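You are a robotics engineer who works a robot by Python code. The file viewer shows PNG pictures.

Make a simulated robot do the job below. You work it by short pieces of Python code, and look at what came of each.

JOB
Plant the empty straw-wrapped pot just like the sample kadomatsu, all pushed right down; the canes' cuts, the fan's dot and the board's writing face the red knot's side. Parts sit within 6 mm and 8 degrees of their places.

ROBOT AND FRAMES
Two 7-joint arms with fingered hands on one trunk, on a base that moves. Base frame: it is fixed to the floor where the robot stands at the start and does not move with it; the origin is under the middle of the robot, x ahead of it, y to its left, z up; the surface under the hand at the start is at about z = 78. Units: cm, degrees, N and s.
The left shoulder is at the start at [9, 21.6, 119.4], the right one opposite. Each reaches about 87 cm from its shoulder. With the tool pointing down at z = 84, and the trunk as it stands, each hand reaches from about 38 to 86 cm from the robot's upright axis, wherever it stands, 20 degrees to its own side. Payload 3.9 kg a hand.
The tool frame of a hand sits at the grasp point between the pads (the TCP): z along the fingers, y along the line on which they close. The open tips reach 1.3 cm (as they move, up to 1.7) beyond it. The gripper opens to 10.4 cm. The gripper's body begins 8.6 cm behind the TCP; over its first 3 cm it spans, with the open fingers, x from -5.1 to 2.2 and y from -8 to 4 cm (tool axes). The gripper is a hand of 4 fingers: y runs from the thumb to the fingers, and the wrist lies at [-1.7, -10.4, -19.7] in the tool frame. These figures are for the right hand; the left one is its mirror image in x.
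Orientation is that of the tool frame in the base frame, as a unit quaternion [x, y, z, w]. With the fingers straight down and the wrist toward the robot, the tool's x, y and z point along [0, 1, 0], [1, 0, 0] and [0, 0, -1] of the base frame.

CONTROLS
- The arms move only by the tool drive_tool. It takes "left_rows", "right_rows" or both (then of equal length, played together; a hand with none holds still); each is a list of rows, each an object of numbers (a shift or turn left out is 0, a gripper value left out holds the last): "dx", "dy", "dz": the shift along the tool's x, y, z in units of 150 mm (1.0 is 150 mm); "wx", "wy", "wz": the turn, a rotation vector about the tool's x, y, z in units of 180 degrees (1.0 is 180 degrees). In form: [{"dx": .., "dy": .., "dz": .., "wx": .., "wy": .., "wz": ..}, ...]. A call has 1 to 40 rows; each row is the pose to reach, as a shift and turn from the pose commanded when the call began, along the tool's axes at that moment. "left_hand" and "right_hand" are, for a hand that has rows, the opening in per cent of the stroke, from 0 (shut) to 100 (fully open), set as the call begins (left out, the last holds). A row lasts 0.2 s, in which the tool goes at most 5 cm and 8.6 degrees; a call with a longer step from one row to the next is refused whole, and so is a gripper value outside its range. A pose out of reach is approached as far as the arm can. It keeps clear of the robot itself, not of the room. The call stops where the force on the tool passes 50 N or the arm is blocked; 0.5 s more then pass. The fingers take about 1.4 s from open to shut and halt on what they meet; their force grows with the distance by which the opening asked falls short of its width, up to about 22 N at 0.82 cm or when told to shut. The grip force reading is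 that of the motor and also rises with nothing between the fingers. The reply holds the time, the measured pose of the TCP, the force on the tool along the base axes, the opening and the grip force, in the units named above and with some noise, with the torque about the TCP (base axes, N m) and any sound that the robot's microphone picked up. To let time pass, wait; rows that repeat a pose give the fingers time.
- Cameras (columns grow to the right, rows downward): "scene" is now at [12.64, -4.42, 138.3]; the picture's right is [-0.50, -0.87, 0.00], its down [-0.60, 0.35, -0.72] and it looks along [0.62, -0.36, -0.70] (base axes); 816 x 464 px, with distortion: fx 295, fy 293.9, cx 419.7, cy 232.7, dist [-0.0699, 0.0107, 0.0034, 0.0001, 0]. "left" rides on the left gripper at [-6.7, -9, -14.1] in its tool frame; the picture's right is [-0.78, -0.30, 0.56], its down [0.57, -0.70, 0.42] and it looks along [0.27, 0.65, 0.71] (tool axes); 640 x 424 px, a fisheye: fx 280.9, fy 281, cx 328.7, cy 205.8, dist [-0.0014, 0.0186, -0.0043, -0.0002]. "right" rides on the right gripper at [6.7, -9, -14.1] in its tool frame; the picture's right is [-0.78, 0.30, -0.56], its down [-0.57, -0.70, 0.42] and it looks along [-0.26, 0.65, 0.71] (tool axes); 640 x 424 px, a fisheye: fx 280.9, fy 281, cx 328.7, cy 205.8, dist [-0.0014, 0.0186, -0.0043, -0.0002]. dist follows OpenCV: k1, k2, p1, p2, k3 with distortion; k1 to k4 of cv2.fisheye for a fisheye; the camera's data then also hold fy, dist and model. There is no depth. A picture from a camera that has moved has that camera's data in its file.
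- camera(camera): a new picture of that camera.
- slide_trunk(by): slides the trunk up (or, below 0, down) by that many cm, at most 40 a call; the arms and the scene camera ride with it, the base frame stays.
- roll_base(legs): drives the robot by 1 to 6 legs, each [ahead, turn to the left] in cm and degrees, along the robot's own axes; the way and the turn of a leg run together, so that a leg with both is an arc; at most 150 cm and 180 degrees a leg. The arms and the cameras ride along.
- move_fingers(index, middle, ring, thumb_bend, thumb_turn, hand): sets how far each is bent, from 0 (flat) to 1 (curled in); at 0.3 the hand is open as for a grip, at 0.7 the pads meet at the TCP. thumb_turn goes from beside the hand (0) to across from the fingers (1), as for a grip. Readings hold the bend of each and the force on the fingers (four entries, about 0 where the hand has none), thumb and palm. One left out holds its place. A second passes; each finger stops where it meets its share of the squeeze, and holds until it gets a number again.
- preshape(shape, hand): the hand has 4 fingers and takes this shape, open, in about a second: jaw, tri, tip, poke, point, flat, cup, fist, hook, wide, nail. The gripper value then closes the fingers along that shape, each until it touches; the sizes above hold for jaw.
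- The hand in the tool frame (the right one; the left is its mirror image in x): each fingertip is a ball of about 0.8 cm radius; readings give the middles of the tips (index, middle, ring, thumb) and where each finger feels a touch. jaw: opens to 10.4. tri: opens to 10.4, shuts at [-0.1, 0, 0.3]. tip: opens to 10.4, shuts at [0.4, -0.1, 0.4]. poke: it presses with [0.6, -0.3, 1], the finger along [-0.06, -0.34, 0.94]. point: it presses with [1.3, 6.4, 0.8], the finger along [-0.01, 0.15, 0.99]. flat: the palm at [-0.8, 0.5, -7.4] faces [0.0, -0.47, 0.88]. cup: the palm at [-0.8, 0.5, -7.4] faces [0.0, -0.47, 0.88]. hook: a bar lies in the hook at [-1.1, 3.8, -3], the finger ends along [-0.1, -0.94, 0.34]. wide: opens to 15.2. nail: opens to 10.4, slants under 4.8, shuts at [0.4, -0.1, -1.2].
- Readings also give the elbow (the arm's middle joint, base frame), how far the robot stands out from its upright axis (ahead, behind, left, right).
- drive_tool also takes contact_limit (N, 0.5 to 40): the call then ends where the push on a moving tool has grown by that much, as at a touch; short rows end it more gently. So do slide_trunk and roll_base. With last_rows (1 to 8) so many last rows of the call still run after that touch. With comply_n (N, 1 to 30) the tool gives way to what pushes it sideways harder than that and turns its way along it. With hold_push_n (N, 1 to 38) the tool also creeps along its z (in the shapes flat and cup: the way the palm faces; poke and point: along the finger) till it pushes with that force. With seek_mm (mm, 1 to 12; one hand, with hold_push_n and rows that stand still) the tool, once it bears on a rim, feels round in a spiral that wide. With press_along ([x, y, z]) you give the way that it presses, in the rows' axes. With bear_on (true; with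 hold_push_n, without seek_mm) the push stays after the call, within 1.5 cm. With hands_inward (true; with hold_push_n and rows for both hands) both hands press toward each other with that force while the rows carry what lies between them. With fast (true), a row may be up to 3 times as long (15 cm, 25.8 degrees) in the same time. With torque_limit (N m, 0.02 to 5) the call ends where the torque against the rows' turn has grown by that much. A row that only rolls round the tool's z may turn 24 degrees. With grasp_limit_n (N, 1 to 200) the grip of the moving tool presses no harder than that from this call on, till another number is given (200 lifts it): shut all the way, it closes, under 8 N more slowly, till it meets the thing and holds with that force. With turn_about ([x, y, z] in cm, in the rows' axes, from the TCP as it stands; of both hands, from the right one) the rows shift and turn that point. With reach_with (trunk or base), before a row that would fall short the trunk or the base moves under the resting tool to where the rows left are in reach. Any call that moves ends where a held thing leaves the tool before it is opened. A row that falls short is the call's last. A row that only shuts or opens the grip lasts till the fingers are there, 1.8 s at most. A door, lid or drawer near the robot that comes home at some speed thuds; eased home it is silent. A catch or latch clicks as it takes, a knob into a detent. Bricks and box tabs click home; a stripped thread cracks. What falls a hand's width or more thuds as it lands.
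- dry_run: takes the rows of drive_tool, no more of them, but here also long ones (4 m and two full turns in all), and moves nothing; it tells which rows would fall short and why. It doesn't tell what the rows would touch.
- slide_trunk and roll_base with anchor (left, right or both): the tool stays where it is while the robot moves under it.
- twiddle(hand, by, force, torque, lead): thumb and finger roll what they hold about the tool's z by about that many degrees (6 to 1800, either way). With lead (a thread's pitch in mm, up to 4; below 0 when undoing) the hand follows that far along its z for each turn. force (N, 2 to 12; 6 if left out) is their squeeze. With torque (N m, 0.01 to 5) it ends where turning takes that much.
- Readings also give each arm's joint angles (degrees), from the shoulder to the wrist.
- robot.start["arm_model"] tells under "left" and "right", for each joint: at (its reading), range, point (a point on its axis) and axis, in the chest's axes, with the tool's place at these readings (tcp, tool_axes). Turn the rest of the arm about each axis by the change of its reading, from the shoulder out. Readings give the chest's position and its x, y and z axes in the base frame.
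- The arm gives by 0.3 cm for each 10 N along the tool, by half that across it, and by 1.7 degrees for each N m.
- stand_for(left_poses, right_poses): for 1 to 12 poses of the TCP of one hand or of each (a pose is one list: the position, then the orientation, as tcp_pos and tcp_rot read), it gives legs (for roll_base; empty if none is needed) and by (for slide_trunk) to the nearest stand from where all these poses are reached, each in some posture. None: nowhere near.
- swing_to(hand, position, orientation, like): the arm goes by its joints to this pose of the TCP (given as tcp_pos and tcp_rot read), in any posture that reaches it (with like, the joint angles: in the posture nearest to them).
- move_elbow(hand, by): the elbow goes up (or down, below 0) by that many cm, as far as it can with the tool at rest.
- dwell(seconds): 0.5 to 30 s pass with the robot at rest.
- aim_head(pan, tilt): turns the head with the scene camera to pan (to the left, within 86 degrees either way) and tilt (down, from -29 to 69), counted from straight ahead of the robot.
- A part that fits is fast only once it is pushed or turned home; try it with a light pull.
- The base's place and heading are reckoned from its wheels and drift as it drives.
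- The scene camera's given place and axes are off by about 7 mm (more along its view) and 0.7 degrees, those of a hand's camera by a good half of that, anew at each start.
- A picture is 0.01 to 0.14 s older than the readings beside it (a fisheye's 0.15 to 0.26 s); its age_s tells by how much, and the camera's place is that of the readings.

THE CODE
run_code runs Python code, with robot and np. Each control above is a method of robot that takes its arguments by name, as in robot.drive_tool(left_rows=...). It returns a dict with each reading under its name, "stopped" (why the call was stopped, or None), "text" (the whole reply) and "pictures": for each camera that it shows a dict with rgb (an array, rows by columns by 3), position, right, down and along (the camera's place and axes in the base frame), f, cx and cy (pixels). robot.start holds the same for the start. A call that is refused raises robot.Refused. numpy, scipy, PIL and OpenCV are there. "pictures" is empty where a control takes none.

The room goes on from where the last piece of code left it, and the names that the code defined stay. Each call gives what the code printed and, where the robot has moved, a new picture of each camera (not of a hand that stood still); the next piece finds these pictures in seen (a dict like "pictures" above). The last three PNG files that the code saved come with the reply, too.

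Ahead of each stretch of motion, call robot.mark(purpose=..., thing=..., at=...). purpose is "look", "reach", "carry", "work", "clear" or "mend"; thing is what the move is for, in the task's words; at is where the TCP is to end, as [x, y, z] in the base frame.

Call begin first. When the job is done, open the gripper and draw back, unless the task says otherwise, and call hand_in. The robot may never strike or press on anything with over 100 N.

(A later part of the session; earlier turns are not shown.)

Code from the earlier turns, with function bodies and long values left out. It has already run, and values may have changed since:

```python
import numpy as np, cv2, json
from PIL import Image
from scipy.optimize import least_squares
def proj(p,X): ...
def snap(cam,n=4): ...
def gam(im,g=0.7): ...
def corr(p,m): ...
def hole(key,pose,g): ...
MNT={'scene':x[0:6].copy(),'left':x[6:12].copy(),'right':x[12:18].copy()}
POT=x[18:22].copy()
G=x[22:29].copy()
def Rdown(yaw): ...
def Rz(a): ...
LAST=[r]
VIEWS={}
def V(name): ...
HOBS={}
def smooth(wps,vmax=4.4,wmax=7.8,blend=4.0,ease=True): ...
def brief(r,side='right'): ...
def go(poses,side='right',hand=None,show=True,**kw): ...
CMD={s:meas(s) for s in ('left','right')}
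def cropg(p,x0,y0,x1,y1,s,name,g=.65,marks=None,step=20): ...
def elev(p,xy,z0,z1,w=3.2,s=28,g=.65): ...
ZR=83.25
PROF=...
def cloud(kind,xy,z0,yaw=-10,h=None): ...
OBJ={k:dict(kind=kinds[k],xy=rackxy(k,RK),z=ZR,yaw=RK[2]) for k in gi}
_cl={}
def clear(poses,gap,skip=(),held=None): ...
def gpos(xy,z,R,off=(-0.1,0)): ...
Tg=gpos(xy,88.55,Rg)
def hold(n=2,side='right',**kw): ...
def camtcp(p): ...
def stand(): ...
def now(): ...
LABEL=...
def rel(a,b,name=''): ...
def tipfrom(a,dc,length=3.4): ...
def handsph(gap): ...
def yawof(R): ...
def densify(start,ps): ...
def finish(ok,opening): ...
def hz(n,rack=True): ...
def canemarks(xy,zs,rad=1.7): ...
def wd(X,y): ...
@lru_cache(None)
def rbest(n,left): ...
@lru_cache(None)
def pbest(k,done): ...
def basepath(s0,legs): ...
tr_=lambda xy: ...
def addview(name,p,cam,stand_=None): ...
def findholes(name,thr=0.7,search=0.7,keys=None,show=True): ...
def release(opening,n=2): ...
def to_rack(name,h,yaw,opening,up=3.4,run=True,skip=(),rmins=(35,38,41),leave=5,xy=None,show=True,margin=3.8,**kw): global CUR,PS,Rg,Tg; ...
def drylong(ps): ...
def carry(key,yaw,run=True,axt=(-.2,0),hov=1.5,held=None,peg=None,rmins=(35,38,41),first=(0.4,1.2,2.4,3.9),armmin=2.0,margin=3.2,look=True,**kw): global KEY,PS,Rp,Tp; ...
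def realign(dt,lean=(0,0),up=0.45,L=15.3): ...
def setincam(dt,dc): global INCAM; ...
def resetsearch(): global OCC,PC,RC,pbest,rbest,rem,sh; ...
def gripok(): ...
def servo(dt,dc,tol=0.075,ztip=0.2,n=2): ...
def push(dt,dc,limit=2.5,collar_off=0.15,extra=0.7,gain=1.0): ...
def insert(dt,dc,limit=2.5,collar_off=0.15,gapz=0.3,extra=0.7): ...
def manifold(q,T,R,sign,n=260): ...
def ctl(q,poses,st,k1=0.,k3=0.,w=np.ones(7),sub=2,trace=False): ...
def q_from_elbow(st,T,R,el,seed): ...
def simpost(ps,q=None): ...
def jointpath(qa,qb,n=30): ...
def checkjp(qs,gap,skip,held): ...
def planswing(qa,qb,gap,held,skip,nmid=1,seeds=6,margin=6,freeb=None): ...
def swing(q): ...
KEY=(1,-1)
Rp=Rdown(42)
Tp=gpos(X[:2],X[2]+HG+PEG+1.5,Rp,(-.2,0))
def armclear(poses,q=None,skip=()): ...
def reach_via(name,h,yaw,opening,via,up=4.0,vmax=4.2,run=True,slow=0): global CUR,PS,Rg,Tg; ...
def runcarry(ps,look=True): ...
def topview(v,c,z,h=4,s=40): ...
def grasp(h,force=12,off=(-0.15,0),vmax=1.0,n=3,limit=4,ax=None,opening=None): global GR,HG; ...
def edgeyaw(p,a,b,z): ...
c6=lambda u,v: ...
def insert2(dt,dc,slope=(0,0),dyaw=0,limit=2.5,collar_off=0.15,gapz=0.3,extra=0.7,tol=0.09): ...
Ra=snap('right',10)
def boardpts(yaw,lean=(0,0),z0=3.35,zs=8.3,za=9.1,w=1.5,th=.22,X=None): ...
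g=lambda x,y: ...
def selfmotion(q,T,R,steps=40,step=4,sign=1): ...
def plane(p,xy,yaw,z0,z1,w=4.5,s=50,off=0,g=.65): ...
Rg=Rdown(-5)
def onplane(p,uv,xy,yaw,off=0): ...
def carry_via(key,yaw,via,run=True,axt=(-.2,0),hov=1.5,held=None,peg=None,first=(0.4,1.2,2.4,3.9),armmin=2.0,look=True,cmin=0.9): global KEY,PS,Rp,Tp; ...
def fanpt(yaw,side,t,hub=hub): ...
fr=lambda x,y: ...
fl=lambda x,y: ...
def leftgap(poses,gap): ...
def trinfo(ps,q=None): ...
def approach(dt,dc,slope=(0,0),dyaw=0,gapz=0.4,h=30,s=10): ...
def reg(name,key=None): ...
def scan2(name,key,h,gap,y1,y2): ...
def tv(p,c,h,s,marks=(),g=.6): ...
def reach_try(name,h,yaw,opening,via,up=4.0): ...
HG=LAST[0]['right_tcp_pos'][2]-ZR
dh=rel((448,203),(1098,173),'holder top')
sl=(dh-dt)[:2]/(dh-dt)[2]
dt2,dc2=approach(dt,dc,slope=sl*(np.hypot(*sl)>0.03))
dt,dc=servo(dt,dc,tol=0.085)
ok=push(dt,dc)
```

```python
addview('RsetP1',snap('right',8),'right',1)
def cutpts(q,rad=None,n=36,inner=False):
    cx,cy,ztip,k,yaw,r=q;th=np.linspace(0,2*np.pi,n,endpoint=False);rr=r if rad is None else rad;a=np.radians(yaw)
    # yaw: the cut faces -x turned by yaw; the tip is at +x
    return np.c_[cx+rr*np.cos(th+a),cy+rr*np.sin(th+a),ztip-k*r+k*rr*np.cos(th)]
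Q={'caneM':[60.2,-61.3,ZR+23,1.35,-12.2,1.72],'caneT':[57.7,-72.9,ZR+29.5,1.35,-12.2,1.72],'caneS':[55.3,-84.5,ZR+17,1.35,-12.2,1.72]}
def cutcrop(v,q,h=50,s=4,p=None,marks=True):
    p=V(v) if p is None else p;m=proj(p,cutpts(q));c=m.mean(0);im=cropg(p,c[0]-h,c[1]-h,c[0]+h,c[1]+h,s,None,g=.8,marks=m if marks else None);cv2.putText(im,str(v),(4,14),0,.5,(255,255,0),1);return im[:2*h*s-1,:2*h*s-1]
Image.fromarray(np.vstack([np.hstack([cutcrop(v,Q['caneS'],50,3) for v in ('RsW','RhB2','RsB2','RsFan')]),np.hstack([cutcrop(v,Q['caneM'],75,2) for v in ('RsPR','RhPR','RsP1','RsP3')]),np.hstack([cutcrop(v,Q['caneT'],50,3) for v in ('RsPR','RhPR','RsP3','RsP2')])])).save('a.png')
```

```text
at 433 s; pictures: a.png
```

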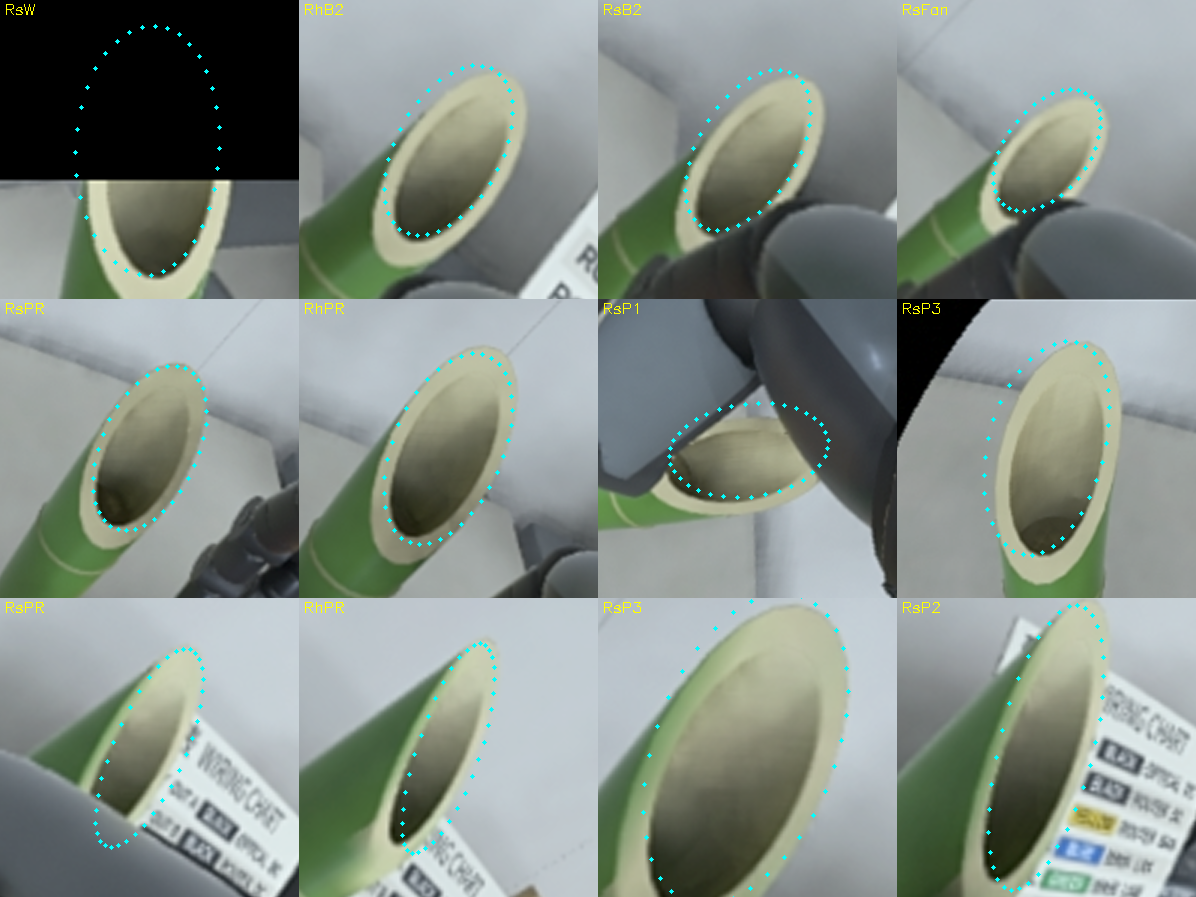

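```python
def lab(p): 
    im=cv2.cvtColor(gam(p['rgb'],.8),cv2.COLOR_RGB2LAB).astype(np.float32);return cv2.GaussianBlur(im*[1,2.2,2.2],(0,0),0.6).astype(np.float32)
def samp(im,uv): return cv2.remap(im,uv[...,0].astype(np.float32),uv[...,1].astype(np.float32),cv2.INTER_LINEAR)
def normals(m):
    t=np.roll(m,-1,0)-np.roll(m,1,0);n=np.c_[t[:,1],-t[:,0]];n/=np.linalg.norm(n,axis=1)[:,None]
    return n*np.sign(((m-m.mean(0))*n).sum())
def rimscore(p,L,q,n=60):
    m=proj(p,cutpts(q,n=n));nn=normals(m);a=samp(L,(m+nn*1.0)[None])[0];b=samp(L,(m-nn*1.0)[None])[0]
    cream=np.exp(-((b[:,1]/2.2-124)/7)**2)*np.clip((b[:,2]/2.2-132)/8,0,1)
    return np.mean(np.minimum(np.linalg.norm(a-b,axis=1),35)*cream)
def rimedges(p,L,q,w=2.5,n=72):
    m=proj(p,cutpts(q,n=n));nn=normals(m);ts=np.arange(-w-1,w+1.01,.125);S=samp(L,m[:,None]+nn[:,None]*ts[None,:,None])
    g=np.linalg.norm(S[:,8:]-S[:,:-8],axis=2);tt=(ts[8:]+ts[:-8])/2;k=g.argmax(1);inn=S[np.arange(n),np.maximum(k-6,0)]
    ok=(k>0)&(k<len(tt)-1)&(g.max(1)>5)&(np.abs(inn[:,1]/2.2-123)<9)&(inn[:,2]/2.2>135)&(m[:,1]>2)&(m[:,1]<421)
    return m+nn*tt[k][:,None],nn,ok
def fitcut(p,q0,free=(0,1,2,4),coarse=True,prior=None):
    L=lab(p);q=np.array(q0,float);fr_=list(free)
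    if coarse:
        d=q[:3]-[0,0,3]-p['position'];d/=np.linalg.norm(d);e1=np.cross(d,[0,0,1]);e1/=np.linalg.norm(e1);e2=np.cross(d,e1)
        q=max((q+np.r_[e1*a+e2*b,0,0,0] for a in np.arange(-.8,.81,.08) for b in np.arange(-.8,.81,.08)),key=lambda x:rimscore(p,L,x))
    qs=q.copy();sg=np.array([.4,.4,.4,.3,30,.1])
    for w in (3,2,1.5,1.5):
        E,nn,ok=rimedges(p,L,q,w)
        def f(x):
            qq=q.copy();qq[fr_]=x;return np.r_[((proj(p,cutpts(qq,n=72))-E)*nn).sum(1)[ok]/.3,((qq-qs)/sg)[fr_]]
        s=least_squares(f,q[fr_],loss='cauchy');q[fr_]=s.x
    cov=np.linalg.inv(s.jac.T@s.jac);return q,int(ok.sum()),round(float(np.median(np.abs(s.fun))*.3),2),np.sqrt(np.diag(cov)).round(2)
ims=[];FIT={}
for name,vs in (('caneS',('RhB2','RsB2','RsFan','RhFan')),('caneM',('RsPR','RhPR','RsP3','RsP2')),('caneT',('RsPR','RhPR','RsP3','RsP2'))):
    row=[]
    for v in vs:
        q0=list(Q[name]);q0[3]=1.68;q,n_,e,sd=fitcut(V(v),q0,free=(0,1,2,3,4));FIT[name,v]=q;print(name,v,q.round(2),n_,e,sd)
        row.append(cutcrop(v,q,75 if name!='caneS' else 50,2 if name!='caneS' else 3))
    ims.append(np.hstack(row))
Image.fromarray(np.vstack(ims)).save('a.png')
```

```text
caneS RhB2 [ 54.51 -84.44 100.63   1.67 -12.64   1.72] 71 0.14 [0.08 0.07 0.02 0.01 0.39]
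caneS RsB2 [ 54.55 -84.51 100.69   1.69 -13.38   1.72] 56 0.18 [0.2  0.16 0.09 0.02 0.7 ]
caneS RsFan [ 54.25 -84.4  100.63   1.68 -12.24   1.72] 59 0.15 [0.23 0.13 0.09 0.02 0.77]
caneS RhFan [ 54.57 -84.72 100.81   1.71 -13.21   1.72] 53 0.18 [0.19 0.1  0.05 0.03 0.91]
caneM RsPR [ 59.91 -61.01 106.61   1.68 -12.5    1.72] 70 0.2 [0.04 0.04 0.03 0.01 0.47]
caneM RhPR [ 59.94 -61.08 106.7    1.68 -11.99   1.72] 70 0.14 [0.03 0.03 0.01 0.01 0.25]
caneM RsP3 [ 59.93 -61.66 106.45   1.69 -12.82   1.72] 71 0.19 [0.04 0.01 0.03 0.01 0.37]
caneM RsP2 [ 60.05 -61.42 106.66   1.69 -12.83   1.72] 72 0.24 [0.02 0.01 0.02 0.01 0.41]
caneT RsPR [ 57.72 -72.77 112.8    2.13 -17.16   1.72] 32 0.29 [0.19 0.4  0.06 0.05 1.07]
caneT RhPR [ 58.12 -72.84 113.61   1.67  -4.8    1.72] 45 0.18 [0.1  0.31 0.06 0.02 0.56]
caneT RsP3 [ 57.44 -72.92 112.72   1.68 -12.26   1.72] 51 0.14 [0.03 0.03 0.01 0.01 0.41]
caneT RsP2 [ 57.57 -72.72 113.02   1.69 -11.64   1.72] 49 0.19 [0.02 0.06 0.01 0.01 0.38]
at 433 s; pictures: a.png
```

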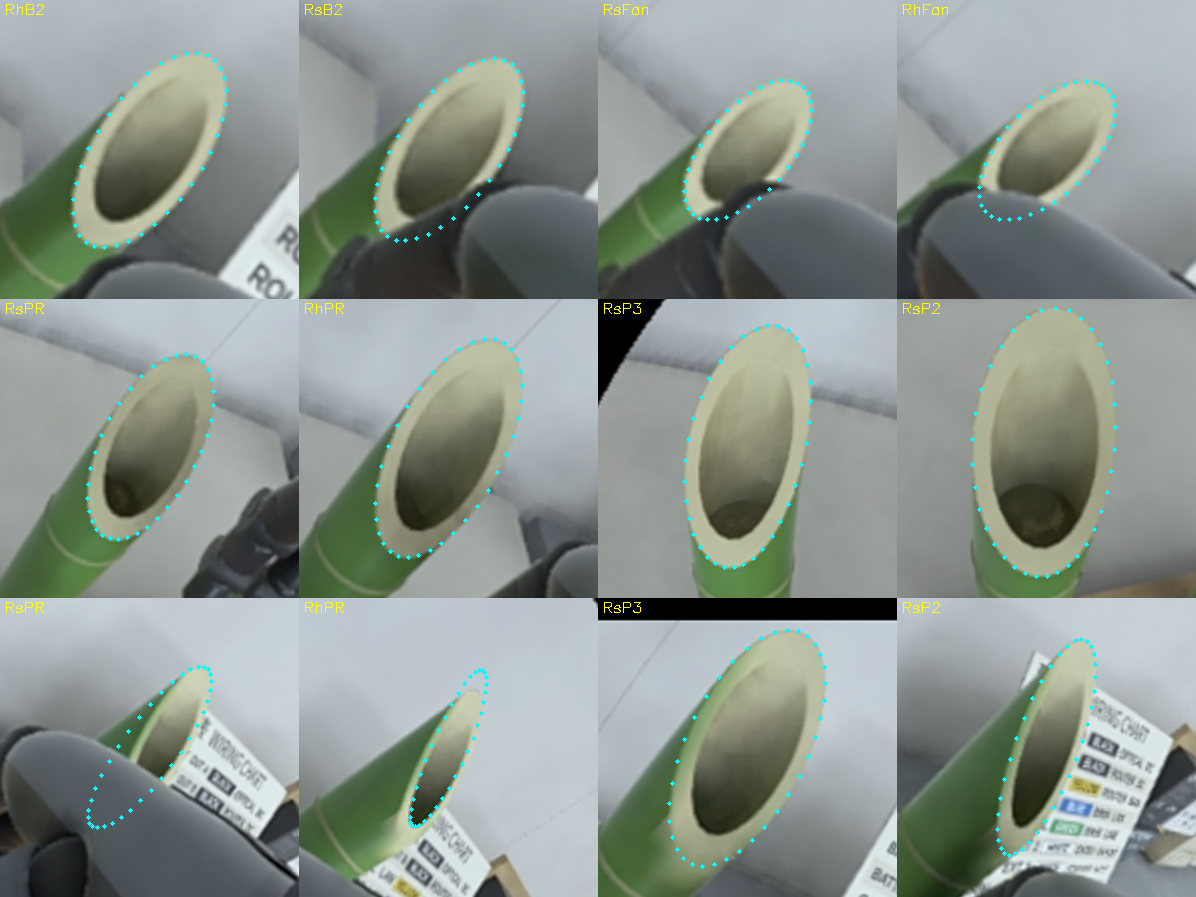

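```python
print(PROF)
OBJ['caneS'].update(xy=np.array([54.75,-84.45]),h=17.4);OBJ['caneM'].update(xy=np.array([59.98,-61.28]),h=23.35);OBJ['caneT'].update(xy=np.array([57.52,-72.83]),h=29.6)
for gap in (3.6,4.4):
    print(gap);scan2('caneS','cR',11.7,gap,range(-60,-19,5),range(-120,91,10))
```

```text
{'cone': [(0, 0.9), (0.5, 0.9), (1, 0.6), (3.2, 0.6), (3.6, 0.85), (4.3, 1.15), (5.1, 1.25), (6, 1.1), (6.7, 0.7), (7.05, 0.1)], 'cab': [(0, 0.9), (1, 0.6), (3.1, 0.6), (3.5, 1.6), (4.3, 2.3), (4.9, 2.3), (5.2, 1.8), (5.9, 1.4), (6.2, 0.1)], 'berry': [(0, 0.9), (1, 0.6), (3.3, 0.6), (4.3, 0.4), (5.3, 1.9), (6.3, 1.8), (8, 1.35), (10, 0.75), (10.8, 0.2)], 'sasa': [(0, 0.9), (1, 0.6), (3.3, 0.6), (4.3, 0.3), (6.5, 1.25), (9.5, 1.2), (10.8, 0.7), (11, 0.1)], 'pine': [(0, 0.9), (1, 0.6), (3.3, 0.6), (3.8, 2.3), (6, 2.35), (8.5, 2.6), (11, 2.4), (14.6, 2.3), (15.2, 2.0), (15.25, 0.1)], 'plum': [(0, 0.9), (1, 0.6), (3.3, 0.6), (5.3, 0.3), (5.5, 1.9), (15.2, 1.9), (15.5, 1.7), (15.55, 0.1)], 'stem': [(0, 0.9), (1, 0.6), (3.3, 0.6), (3.4, 0.25), (7.5, 0.25)], 'plumW': [(0, 0.9), (1, 0.6), (3.3, 0.6), (6.3, 0.3), (6.5, 1.9), (17, 1.9), (17.4, 1.7), (17.45, 0.1)]}
3.6
rack [(-60, (-0.36, 'caneT'), 59), (-55, (-0.1, 'caneT'), 59), (-50, (0.57, 'caneT'), 60), (-45, (1.42, 'caneT'), 61), (-40, (2.34, 'caneT'), 61), (-35, (3.28, 'caneT'), 62), (-30, (4.23, 'caneT'), 63), (-25, (5.18, 'caneT'), 64), (-20, (6.12, 'caneT'), 64)]
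pot [(-120, (2.1, 'plumW'), 17.3, 67), (-110, (1.69, 'plumW'), 15.9, 66), (-100, (1.11, 'plumW'), 14.8, 64), (-90, (0.79, 'plumW'), 14.0, 63), (-80, (0.59, 'pine1'), 13.8, 61), (-70, (0.16, 'pine1'), 14.0, 60), (-60, (-0.11, 'pine1'), 14.7, 58), (-50, (-0.14, 'pine1'), 15.3, 57), (-40, (-0.71, 'pine1'), 14.7, 55), (-30, (-0.81, 'pine1'), 14.6, 53), (-20, (-0.77, 'pine1'), 15.2, 52), (-10, (-0.9, 'pine1'), 16.2, 51), (0, (-0.24, 'pine1'), 17.7, 50), (10, (-0.5, 'pine1'), 19.5, 50), (20, (-0.46, 'pine1'), 21.5, 49), (30, (-0.19, 'pine1'), 23.5, 50), (40, (0.34, 'pine1'), 25.1, 50), (50, (0.86, 'pine1'), 24.7, 51), (60, (1.24, 'pine1'), 24.4, 52), (70, (1.5, 'pine1'), 24.0, 53), (80, (1.82, 'pine1'), 23.8, 55), (90, (1.97, 'pine1'), 23.3, 56)]
4.4
rack [(-60, (-0.36, 'caneT'), 59), (-55, (-0.1, 'caneT'), 59), (-50, (0.57, 'caneT'), 60), (-45, (1.42, 'caneT'), 61), (-40, (2.34, 'caneT'), 61), (-35, (3.28, 'caneT'), 62), (-30, (4.23, 'caneT'), 63), (-25, (5.18, 'caneT'), 64), (-20, (6.12, 'caneT'), 64)]
pot [(-120, (1.93, 'plumW'), 17.3, 67), (-110, (1.54, 'plumW'), 15.9, 66), (-100, (0.92, 'plumW'), 14.8, 64), (-90, (0.6, 'plumW'), 14.0, 63), (-80, (0.51, 'pine1'), 13.8, 61), (-70, (0.01, 'pine1'), 14.0, 60), (-60, (-0.28, 'pine1'), 14.7, 58), (-50, (-0.34, 'pine1'), 15.3, 57), (-40, (-0.8, 'pine1'), 14.7, 55), (-30, (-0.79, 'pine1'), 14.6, 53), (-20, (-0.77, 'pine1'), 15.2, 52), (-10, (-0.79, 'pine1'), 16.2, 51), (0, (-0.27, 'pine1'), 17.7, 50), (10, (-0.5, 'pine1'), 19.5, 50), (20, (-0.46, 'pine1'), 21.5, 49), (30, (-0.19, 'pine1'), 23.5, 50), (40, (0.34, 'pine1'), 25.1, 50), (50, (0.86, 'pine1'), 24.7, 51), (60, (1.24, 'pine1'), 24.3, 52), (70, (1.5, 'pine1'), 23.9, 53), (80, (1.82, 'pine1'), 23.7, 55), (90, (1.95, 'pine1'), 23.2, 56)]
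at 433 s; pictures: none, as the robot has not moved
```

```python
XR=hole('cR',POT,G);XP=hole((3,-1),POT,G)
def capgap(T,R,gap,zc=12.8,rad=2.3,X=XP):
    S=handsph(gap);P=S[:,:3]@R.T+T-X;d=np.hypot(np.hypot(P[:,0],P[:,1]),np.maximum(0,P[:,2]-zc))-rad-S[:,3];return round(float(d.min()),2)
for gap in (3.4,4.0):
    for yaw in (-55,-45,-40,-34,-26,-15,-5,5):
        R=Rdown(yaw);print(gap,yaw,[(h,capgap(gpos(XR[:2],XR[2]+h,R,(-.2,0)),R,gap),clear([(gpos(XR[:2],XR[2]+h,R,(-.2,0)),R)],gap,('caneS',))[0]) for h in (11.8,12.8,13.4,14,14.6,15.2)])
for yaw in (-60,-55,-50,-45): print(yaw,clear([(gpos(OBJ['caneS']['xy'],ZR+12+z,Rdown(yaw)),Rdown(yaw)) for z in (0,2,4,6,8)],4.6,('caneS',)))
Rq=VIEWS['RsetP1']['p'];findholes('RsetP1',show=False);Pq=reg('RsetP1','cR');Lq=snap('left',8);addview('LsetP1',Lq,'left',1);findholes('LsetP1',show=False);PL=reg('LsetP1','cR')
Image.fromarray(elev(PL,XP[:2],XP[2]-1,XP[2]+20,w=9,s=36)).save('a.png');Image.fromarray(gam(Lq['rgb'],.7)).save('b.png')
```

```text
3.4 -55 [(11.8, 0.24, -0.15), (12.8, 0.51, 0.13), (13.4, 0.7, 0.29), (14, 0.95, 0.44), (14.6, 1.2, 0.68), (15.2, 1.46, 0.93)]
3.4 -45 [(11.8, 0.03, -0.45), (12.8, 0.43, -0.08), (13.4, 0.68, 0.17), (14, 0.94, 0.41), (14.6, 1.25, 0.66), (15.2, 1.57, 0.92)]
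3.4 -40 [(11.8, -0.24, -0.75), (12.8, 0.2, -0.34), (13.4, 0.46, -0.09), (14, 0.74, 0.18), (14.6, 1.07, 0.44), (15.2, 1.45, 0.72)]
3.4 -34 [(11.8, -0.48, -0.78), (12.8, -0.02, -0.6), (13.4, 0.27, -0.32), (14, 0.55, -0.04), (14.6, 0.89, 0.24), (15.2, 1.29, 0.54)]
3.4 -26 [(11.8, -0.63, -0.74), (12.8, -0.16, -0.7), (13.4, 0.12, -0.46), (14, 0.41, -0.19), (14.6, 0.77, 0.1), (15.2, 1.18, 0.41)]
3.4 -15 [(11.8, -0.48, -0.84), (12.8, -0.08, -0.56), (13.4, 0.17, -0.35), (14, 0.45, -0.1), (14.6, 0.8, 0.16), (15.2, 1.21, 0.45)]
3.4 -5 [(11.8, -0.03, -0.39), (12.8, 0.26, -0.15), (13.4, 0.45, 0.04), (14, 0.71, 0.21), (14.6, 1.04, 0.42), (15.2, 1.39, 0.69)]
3.4 5 [(11.8, 0.42, -0.26), (12.8, 0.75, 0.4), (13.4, 0.9, 0.6), (14, 1.13, 0.69), (14.6, 1.39, 0.86), (15.2, 1.67, 1.09)]
4.0 -55 [(11.8, 0.04, -0.29), (12.8, 0.28, -0.04), (13.4, 0.48, 0.07), (14, 0.72, 0.21), (14.6, 0.94, 0.44), (15.2, 1.19, 0.68)]
4.0 -45 [(11.8, -0.1, -0.57), (12.8, 0.28, -0.22), (13.4, 0.51, 0.01), (14, 0.77, 0.26), (14.6, 1.06, 0.49), (15.2, 1.31, 0.74)]
4.0 -40 [(11.8, -0.38, -0.83), (12.8, 0.03, -0.48), (13.4, 0.28, -0.24), (14, 0.55, -0.0), (14.6, 0.9, 0.25), (15.2, 1.3, 0.55)]
4.0 -34 [(11.8, -0.64, -0.76), (12.8, -0.2, -0.72), (13.4, 0.07, -0.47), (14, 0.36, -0.22), (14.6, 0.72, 0.05), (15.2, 1.14, 0.36)]
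4.0 -26 [(11.8, -0.8, -0.8), (12.8, -0.35, -0.78), (13.4, -0.09, -0.64), (14, 0.22, -0.37), (14.6, 0.59, -0.09), (15.2, 1.02, 0.25)]
4.0 -15 [(11.8, -0.61, -0.87), (12.8, -0.25, -0.68), (13.4, -0.01, -0.49), (14, 0.28, -0.28), (14.6, 0.65, -0.02), (15.2, 1.05, 0.3)]
4.0 -5 [(11.8, -0.12, -0.44), (12.8, 0.14, -0.22), (13.4, 0.32, -0.07), (14, 0.59, 0.08), (14.6, 0.91, 0.28), (15.2, 1.25, 0.57)]
4.0 5 [(11.8, 0.42, -0.26), (12.8, 0.67, 0.4), (13.4, 0.83, 0.54), (14, 1.03, 0.61), (14.6, 1.27, 0.78), (15.2, 1.54, 1.0)]
-60 (-0.13, 'caneT', 0, [7.0, -9.7, -15.0])
-55 (0.14, 'caneT', 0, [7.0, -9.7, -15.0])
-50 (0.72, 'caneT', 0, [7.0, -9.7, -15.0])
-45 (1.52, 'caneT', 0, [7.0, -9.7, -15.0])
at 433 s; pictures: a.png, b.png
```

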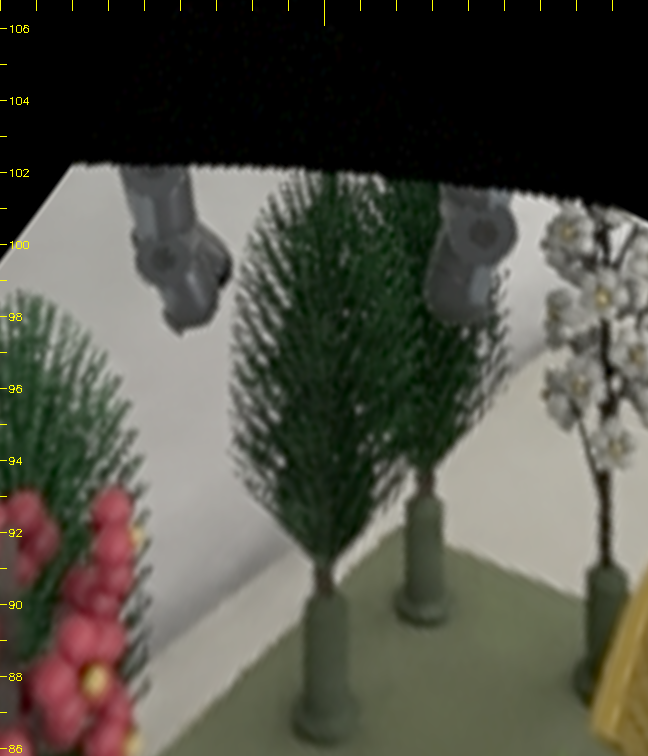

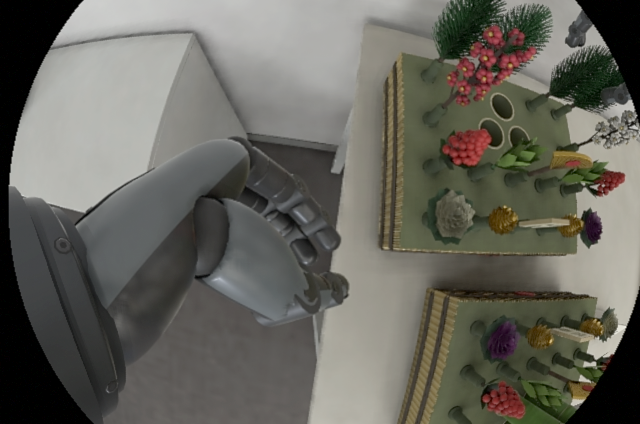

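```python
_cloud=cloud if '_cloud' not in globals() else _cloud
def cloud(kind,xy,z0,yaw=-10,h=None):
    if kind!='cane': return _cloud(kind,xy,z0,yaw,h)
    a=np.linspace(0,2*np.pi,30,endpoint=False);P=[np.c_[1.75*np.cos(a),1.75*np.sin(a),f*(h-2.9+2.9*np.cos(a))] for f in np.linspace(0,1,90)]
    P+=[np.c_[rr*np.cos(a),rr*np.sin(a),h-2.9+1.66*rr*np.cos(a)] for rr in (.4,.8,1.25)]
    return np.vstack(P)@Rz(yaw).T+[xy[0],xy[1],z0]
_cl.clear();resetsearch()
print(LABEL,LAST[0]['right_joint angles'])
for via in ([((0,0,107),20),((88,-25,111),5),((78,-55,112),-20),((64,-80,111),-40),((54.75,-84.45,107),-45)],
            [((0,0,107),20),((86,-25,112),0),((72,-52,116),-25),((58,-78,117),-42),((54.75,-84.45,112),-45)],
            [((0,0,107),20),((86,-25,111),0),((72,-48,112),-20),((50,-66,112),-35),((49,-82,108),-45),((54.75,-84.45,106),-45)]):
    reach_try('caneS',11.95,-45,53,via,up=7.6)
```

```text
6.950500424633865
('caneM', 2.2, 10, 'cL', 2.2, 13, '', '')
('caneT', 2.2, -12, 'cB', 1.4, -9, 'R hidden', 'L hidden')
('caneS', 2.2, -34, 'cR', -0.8, -31, '', 'L hidden')
{'gold1': 'gold cone', 'gold2': 'second gold cone', 'purple': 'purple cabbage', 'white': 'white cabbage', 'fan': 'fan', 'board': 'board', 'berry1': 'red berries', 'berry2': 'second red berries', 'sasa1': 'bamboo-grass sprig', 'sasa2': 'second bamboo-grass sprig', 'pine1': 'pine', 'pine2': 'pine', 'pine3': 'pine', 'pine4': 'pine', 'plumR': 'red plum branch', 'plumW': 'white plum branch', 'caneM': 'middle cane', 'caneT': 'tall cane', 'caneS': 'short cane'} [21.0, 17.8, -37.3, 86.3, 6.5, -60.3, 35.1]
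   posture q2max 42 q6max -42 end [-28, 40, 49, 59, 60, -42, -18]
30 rows; every row is in reach | leave (1.62, 'pine2') | way (1.91, 'caneS', 77) (1.99, 'plumW', 0) | grip (2.14, 'caneT') | arm (4.3, 'caneT', 30)
   min [-38.  18. -37.  59.   7. -78. -18.] max [ 23.  42.  56. 129.  60. -42.  35.] err 0.03
   posture q2max 40 q6max -43 end [-27, 39, 52, 58, 58, -43, -20]
30 rows; every row is in reach | leave (1.62, 'pine2') | way (1.91, 'caneS', 77) (1.96, 'plumW', 0) | grip (2.14, 'caneT') | arm (4.3, 'caneT', 30)
   min [-44.  18. -37.  58.   7. -82. -20.] max [ 23.  40.  63. 140.  58. -43.  36.] err 0.03
   posture q2max 43 q6max -38 end [-32, 43, 43, 59, 66, -38, -15]
31 rows; every row is in reach | leave (1.62, 'pine2') | way (1.91, 'caneS', 80) (1.94, 'plumW', 0) | grip (2.14, 'caneT') | arm (4.2, 'caneT', 31)
   min [-65.  17. -37.  59.   7. -80. -15.] max [ 23.  43.  56. 140.  66. -38.  37.] err 1.04
at 433 s; pictures: scene
```

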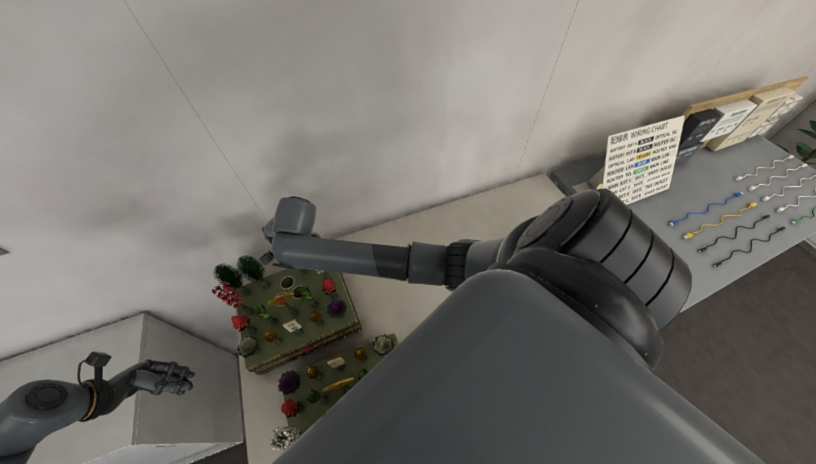

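```python
via=[((0,0,109),20),((88,-25,112),5),((79,-55,113),-20),((65,-81,112),-42),((54.75,-84.45,108),-48)]
reach_try('caneS',11.85,-48,53,via,up=7.6)
T,R=now();f=[(T+[0,0,z],R) for z in (0.6,1.8)]
W=[(np.r_[T[:2],via[0][0][2]],R)]+[(np.array(a,float),Rdown(b)) for a,b in via[1:]]+[(Tg+[0,0,7.6],Rg)];ps=f+smooth([f[-1]]+W,4.2,8,3.5)
c_=clear(densify((T,R),ps)[30:],5.5,('caneS',));print(c_)
if c_[0]>2.5:
    robot.mark(purpose='reach',thing='short cane in the rack',at=[float(v) for v in Tg]);CUR='caneS';go(ps,hand=53);print(LAST[0]['right_joint angles'])
    Rs=snap('right',8);addview('RsCS',Rs,'right',1);p=V('RsCS')
    q,n_,e,sd=fitcut(p,[*OBJ['caneS']['xy'],ZR+17.4,1.68,-12.6,1.72]);print(q,n_,e,sd,camtcp(Rs)[0])
    cropg(Rs,200,190,380,350,5,'a.png',marks=proj(p,cutpts(q)))
```

```text
posture q2max 43 q6max -43 end [-27, 38, 51, 60, 54, -43, -14]
31 rows; every row is in reach | leave (1.62, 'pine2') | way (1.86, 'caneS', 80) (2.56, 'plumW', 0) | grip (1.58, 'caneT') | arm (3.7, 'caneT', 31)
   min [-36.  18. -37.  60.   7. -80. -14.] max [ 23.  43.  58. 129.  54. -43.  35.] err 0.03
(3.84, 'caneT', 46, [0.0, -3.8, -1.8])
t=439.5 stop=None pos=[54.91, -84.59, 102.42] F=[-0.1, 0.3, 0.2] M=[-0.03, 0.01, 0.01] gap=5.46 ff=[0.0, 0.0, 0.1, 0.0, 0.0, 0.0]
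[-32.2, 37.2, 56.6, 72.8, 51.6, -52.1, -7.8]
[ 55.13 -84.48 100.99   1.68 -12.67   1.72] 72 0.17 [0.01 0.04 0.07 0.56] [ 54.93 -84.6  102.29]
at 439 s; pictures: scene, right, a.png
```

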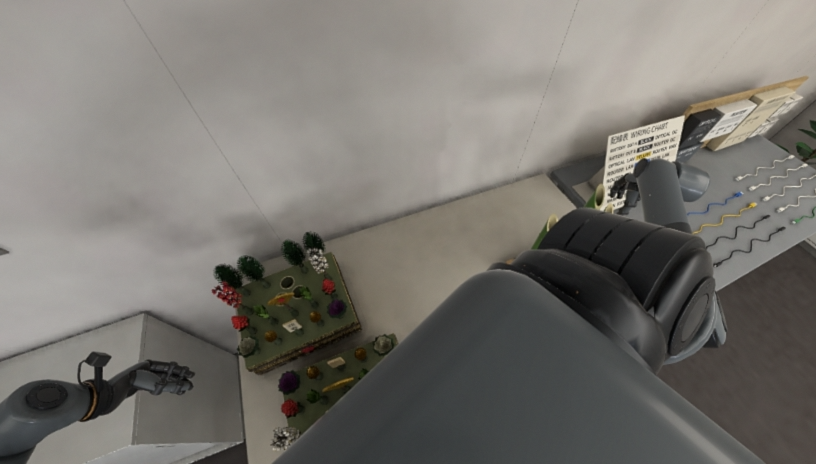

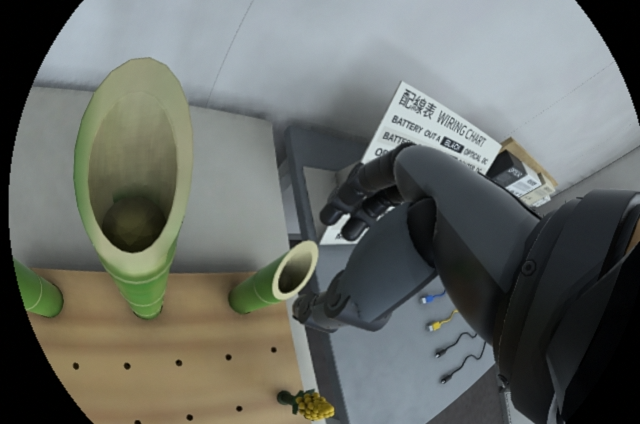

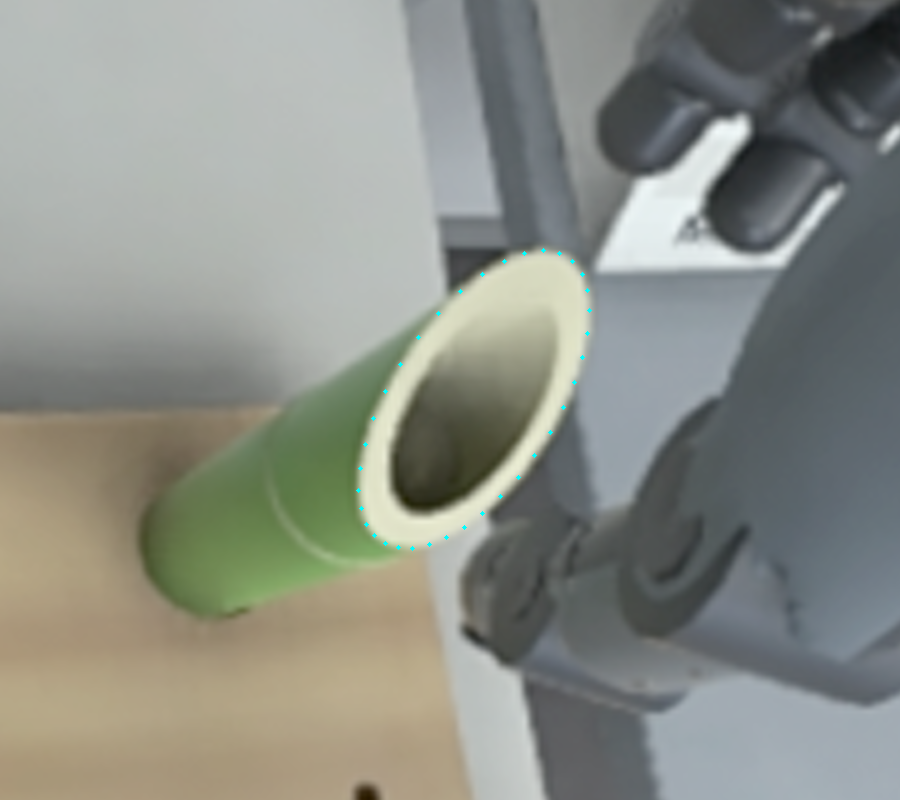

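```python
for rr in (1.72,1.75,1.78):
    print(rr,[fitcut(V(v),[*OBJ['caneS']['xy'],ZR+17.4,1.68,-12.6,rr])[0][:3].round(2) for v in ('RsCS','RhB2')],[fitcut(V(v),[*OBJ['caneM']['xy'],ZR+23.35,1.68,-12.6,rr])[0][:3].round(2) for v in ('RhPR','RsP2')])
qT,n_,e,sd=fitcut(p,[*OBJ['caneT']['xy'],ZR+29.6,1.68,-12.3,1.75]);print(qT,n_,e,p['position'])
qS=fitcut(p,[*OBJ['caneS']['xy'],ZR+17.4,1.68,-12.6,1.75])[0];print(qS)
Image.fromarray(cutcrop('RsCS',qT,120,3)).save('a.png')
OBJ['caneT']['xy']=qT[:2].copy();Rg=Rdown(-48)
print(clear([(gpos(qS[:2],ZR+11.85+z,Rg,(-.15,0)),Rg) for z in (0,1,2,3,4,6)],4.8,('caneS',)))
OBJ['caneT']['xy']=np.array([57.55,-72.83])
```

```text
1.72 [array([ 55.13, -84.48, 100.99]), array([ 54.59, -84.5 , 100.61])] [array([ 59.95, -61.09, 106.69]), array([ 60.04, -61.41, 106.68])]
1.75 [array([ 55.16, -84.66, 100.73]), array([ 54.91, -84.77, 100.52])] [array([ 60.12, -61.25, 106.62]), array([ 60.15, -61.48, 106.53])]
1.78 [array([ 55.19, -84.84, 100.47]), array([ 55.19, -85.02, 100.45])] [array([ 60.3 , -61.43, 106.54]), array([ 60.27, -61.55, 106.39])]
[ 57.57 -73.22 112.94   1.68 -13.23   1.75] 51 0.15 [ 53.43 -73.02 117.32]
[ 55.16 -84.66 100.73   1.68 -12.37   1.75]
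(1.29, 'caneT', 0, [7.0, -9.7, -15.0])
at 439 s; pictures: a.png
```

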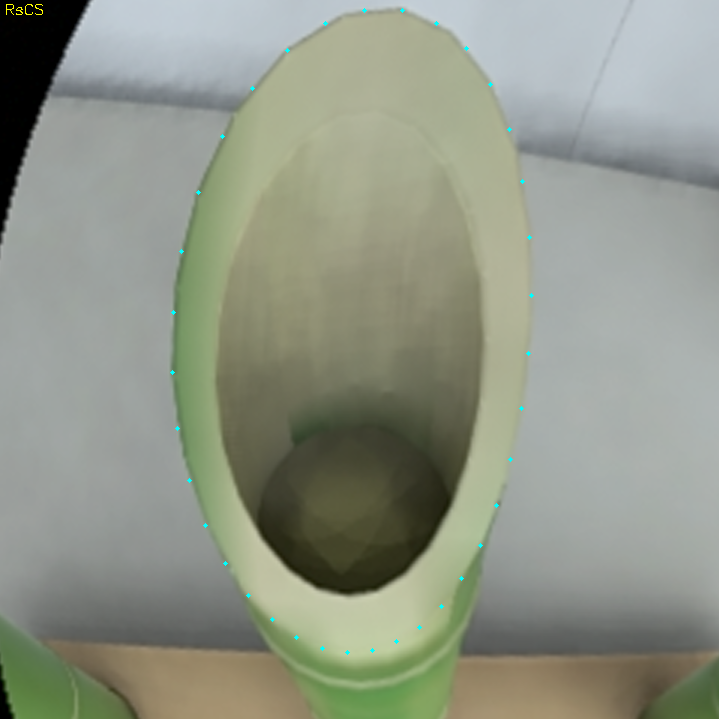

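```python
def grasp_cane(q,depth,yaw,opening=47,force=14):
    global Rg,HG,Rb,Rc2
    Rg=Rdown(yaw);Tc,Rc_=camtcp(Rs);CMD['right']=(Tc,now()[1]);T=gpos(q[:2],q[2]-depth,Rg,(-.15,0))
    robot.mark(purpose='reach',thing=LABEL[CUR]+' in the rack',at=[float(v) for v in T])
    r=go(smooth([CMD['right'],(T+[0,0,depth-.3],Rg),(T,Rg)],vmax=1.0,blend=1.0),hand=opening,contact_limit=3)
    if r['stopped']: return False
    Rb=snap('right',8)
    r=hold(4,right_hand=0,grasp_limit_n=force);Rc2=snap('right',8);HG=r['right_tcp_pos'][2]-ZR
    print(brief(r),'mean',r.get('right_mean force'));print('tips',r['right_fingertips'],'touch',r.get('right_touch'),'HG',HG)
    ims=[]
    for P_ in (Rb,Rc2):
        pp=corr(P_,MNT['right']);ims.append(cropg(P_,270,190,400,320,5,None,g=.75,marks=proj(pp,cutpts(q))))
    Image.fromarray(np.hstack(ims)).save('a.png');return True
ok=grasp_cane(qS,5.6,-46);print(ok,gripok())
```

```text
t=443.0 stop=None pos=[55.25, -84.35, 95.23] F=[-1.1, -0.8, -0.3] M=[0.01, 0.02, 0.03] gap=4.84 ff=[0.0, 0.0, 0.0, 0.0, 0.1, 0.0]
t=444.9 stop=None pos=[55.22, -84.36, 95.19] F=[0.1, 0.2, -0.3] M=[0.01, 0.02, -0.03] gap=2.69 ff=[4.1, 5.3, 0.0, 0.1, 9.4, 0.0] mean [-0.03, -0.05, 0.11]
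tips [[0.76, 1.83, 0.44], [-1.03, 2.2, 0.43], [-3.01, -0.65, -5.98], [0.01, -2.32, 0.29]] touch [[0.51, 1.37, 0.38], [-1.0, 1.61, 0.42], None, [-0.12, -1.74, 0.31]] HG 11.939999999999998
True True
at 445 s; pictures: scene, right, a.png
```

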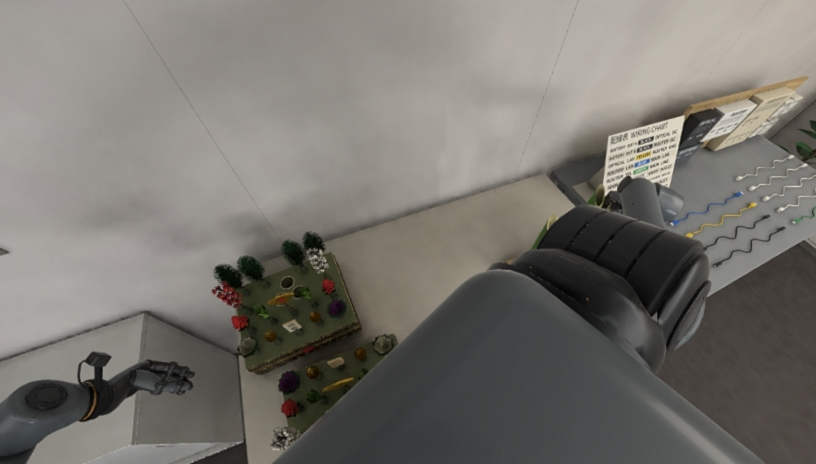

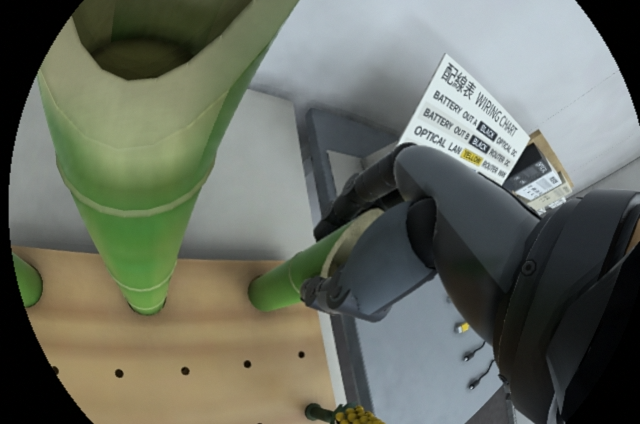

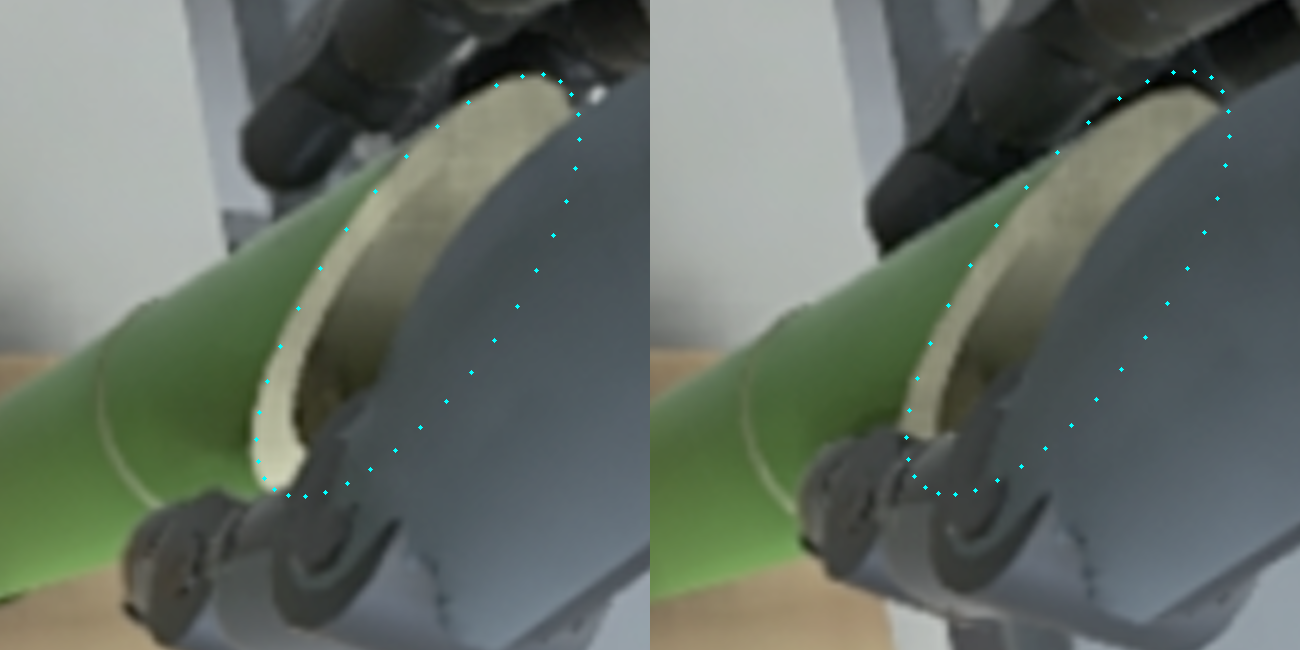

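```python
for P_ in (Rb,Rc2):
    print(fitcut(corr(P_,MNT['right']),qS,free=(0,1,4),coarse=False),yawof(now()[1]))
def heldcane(hg):
    a=np.linspace(0,2*np.pi,8,endpoint=False)
    S=[[-.2,0,z,1.78] for z in np.arange(0,hg+4-1.4,.7)]+[[-.2+1.35*np.cos(t),1.35*np.sin(t),hg+4-.35,.42] for t in a]
    return np.array(S)
hc=heldcane(HG)
for via in ([104,(64,-82,108,-44),(79,-55,112,-28),(83,-25,117,-30),(83,-6,118.5,-38),118],[104,(65,-81,109,-42),(82,-55,114,-25),(86,-28,118,-25),(83,-6,119,-36),118]):
    carry_via('cR',-42.3,via,run=False,hov=1.6,held=hc,peg=4.0,first=(0.4,1.2,2.4,3.9,5.4));trinfo(sum(PS,[]))
```

```text
(array([ 55.16, -84.57, 100.73,   1.68, -11.15,   1.75]), 39, 0.15, array([0.01, 0.01, 0.35])) -46.27839335616309
(array([ 54.96, -84.41, 100.73,   1.68, -12.61,   1.75]), 25, 0.16, array([0.01, 0.01, 0.57])) -46.27839335616309
   posture q2max 40 q6max -44 end [23, -7, -36, 68, -29, -92, 94]
[36] rows; every row is in reach | way (0.84, 'plumW', 76, [-0.2, 1.4, 15.6]) mid (0.84, 'plumW', 67, [-0.2, 1.4, 15.6]) | seat (-0.67, 'pine1') | arm (3.9, 'caneT', 0, [52.0, -75.0, 116.0])
   min [ -33.   -9.  -36.   60.  -30. -114.  -17.] max [ 31.  40.  57. 136.  54. -44.  89.] err 4.5
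   posture q2max 40 q6max -44 end [26, -3, -41, 69, -22, -94, 98]
[36] rows; every row is in reach | way (0.76, 'plumW', 76, [-0.2, 1.4, 15.6]) mid (0.76, 'plumW', 67, [-0.2, 1.4, 15.6]) | seat (-0.67, 'pine1') | arm (3.9, 'caneT', 0, [52.0, -75.0, 116.0])
   min [ -33.   -4.  -39.   60.  -22. -114.  -17.] max [ 34.  40.  57. 132.  54. -44.  93.] err 5.76
at 445 s; pictures: scene
```

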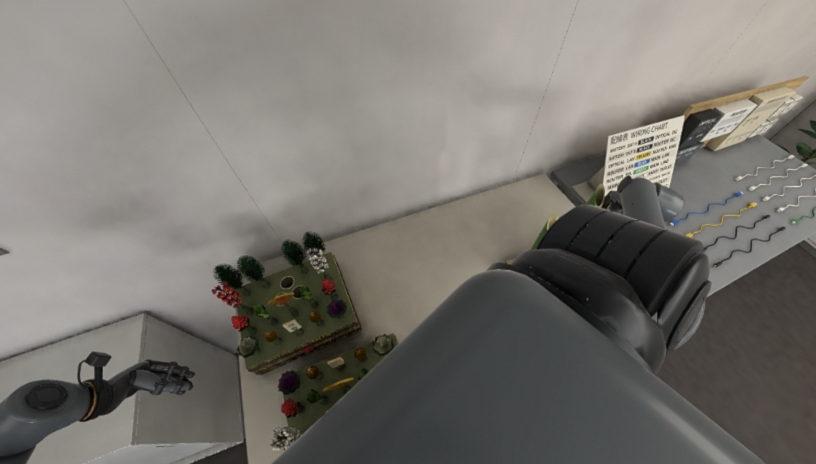

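```python
def carry_via2(key,yaw,via,run=True,axt=(-.2,0),hov=1.5,held=None,peg=4.0,first=(0.4,1.2,2.4,3.9,5.4),armmin=2.0,cmin=1.8,errmax=1.5):
    """the last via is (z, yaw) over the target"""
    global Tp,Rp,KEY,PS
    name=CUR;KEY=key;X=hole(key,POT,G);Rp=Rdown(yaw);Tp=gpos(X[:2],X[2]+HG+peg+hov,Rp,axt);T,R=now();CMD['right']=(T,R);gap=LAST[0]['right_finger_gap']+.6
    f=[(T+[0,0,z],R) for z in first];Rl_=Rdown(via[-1][1])
    W=[(np.r_[T[:2],via[0]],R)]+[(np.array(a[:3],float),Rdown(a[3])) for a in via[1:-1]]+[(gpos(X[:2],via[-1][0],Rl_,axt),Rl_),(Tp,Rp)]
    for v in (4.0,4.7):
        ps=f+smooth([f[-1]]+W,v,8.0,3.5);parts=[ps]
        if len(ps)<=40: break
    if len(ps)>40:
        p1=f+smooth([f[-1],W[0]],4.2);p2=smooth([p1[-1]]+W[1:],4.6,8.2,3.5);ps=p1+p2;parts=[p1,p2]
    down=[(Tp-[0,0,z],Rp) for z in np.linspace(0,peg+hov,5)]
    dn=densify((T,R),ps);c=clear(dn[12:],gap,(name,),held);mid=[q for q in dn if min(np.linalg.norm(q[0][:2]-T[:2]),np.linalg.norm(q[0][:2]-Tp[:2]))>2]
    cm=clear(mid,gap,(name,),held);c2=clear(down,gap+.6,(name,));a=armclear(ps+down,skip=(name,))[0];d=drylong(ps+down[-1:])
    tr=ctl(LAST[0]['right_joint angles'],ps,stand(),0,0,sub=1,trace=True);Qs=np.array([t[0] for t in tr]);err=max(t[1] for t in tr)
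    print([len(p_) for p_ in parts],'rows;',d,'| way',c,'mid',cm,'| seat',c2[:2],'| arm',a,'\n   min',Qs.min(0).round(),'max',Qs.max(0).round(),'err',round(err,2))
    PS=parts
    if run and 'every row' in d and c[0]>0.3 and cm[0]>cmin and a[0]>armmin and err<errmax:
        robot.mark(purpose='carry',thing=LABEL[name]+' to its hole in the empty pot',at=[float(v) for v in Tp-[0,0,peg+hov]])
        for p_ in parts:
            r=go(p_)
            if r['stopped']: return False
        print('tips',r['right_fingertips'],'q',r['right_joint angles']);return True
    return False
for via in ([104,(64,-82,108,-44),(79,-55,112,-20),(81,-25,117,0),(81,-2,118.5,-5),(116.5,-15)],
            [104,(64,-82,108,-44),(79,-55,112,-20),(80.5,-25,116.5,-5),(81,-1,118,-12),(116.5,-22)]):
    carry_via2('cR',-42,via,run=False,hov=1.6,held=hc)
```

```text
posture q2max 40 q6max -44 end [28, 1, -46, 71, -15, -96, 101]
[38] rows; every row is in reach | way (2.28, 'pine1', 101, [0.9, 2.4, 0.4]) mid (3.47, 'plumW', 66, [-0.2, 1.4, 15.6]) | seat (-0.68, 'pine1') | arm (3.9, 'caneT', 0, [52.0, -75.0, 116.0]) 
   min [ -33.    2.  -44.   60.  -15. -111.  -17.] max [ 31.  40.  57. 143.  54. -44.  97.] err 0.0
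   posture q2max 40 q6max -44 end [27, 0, -45, 70, -17, -95, 100]
[37] rows; every row is in reach | way (2.28, 'pine1', 98, [0.9, 2.4, 0.4]) mid (3.33, 'fan', 75, [-0.2, -1.4, 15.6]) | seat (-0.68, 'pine1') | arm (3.9, 'caneT', 0, [52.0, -75.0, 116.0]) 
   min [ -33.    1.  -44.   60.  -17. -114.  -17.] max [ 31.  40.  57. 143.  54. -44.  96.] err 0.0
at 445 s; pictures: scene
```

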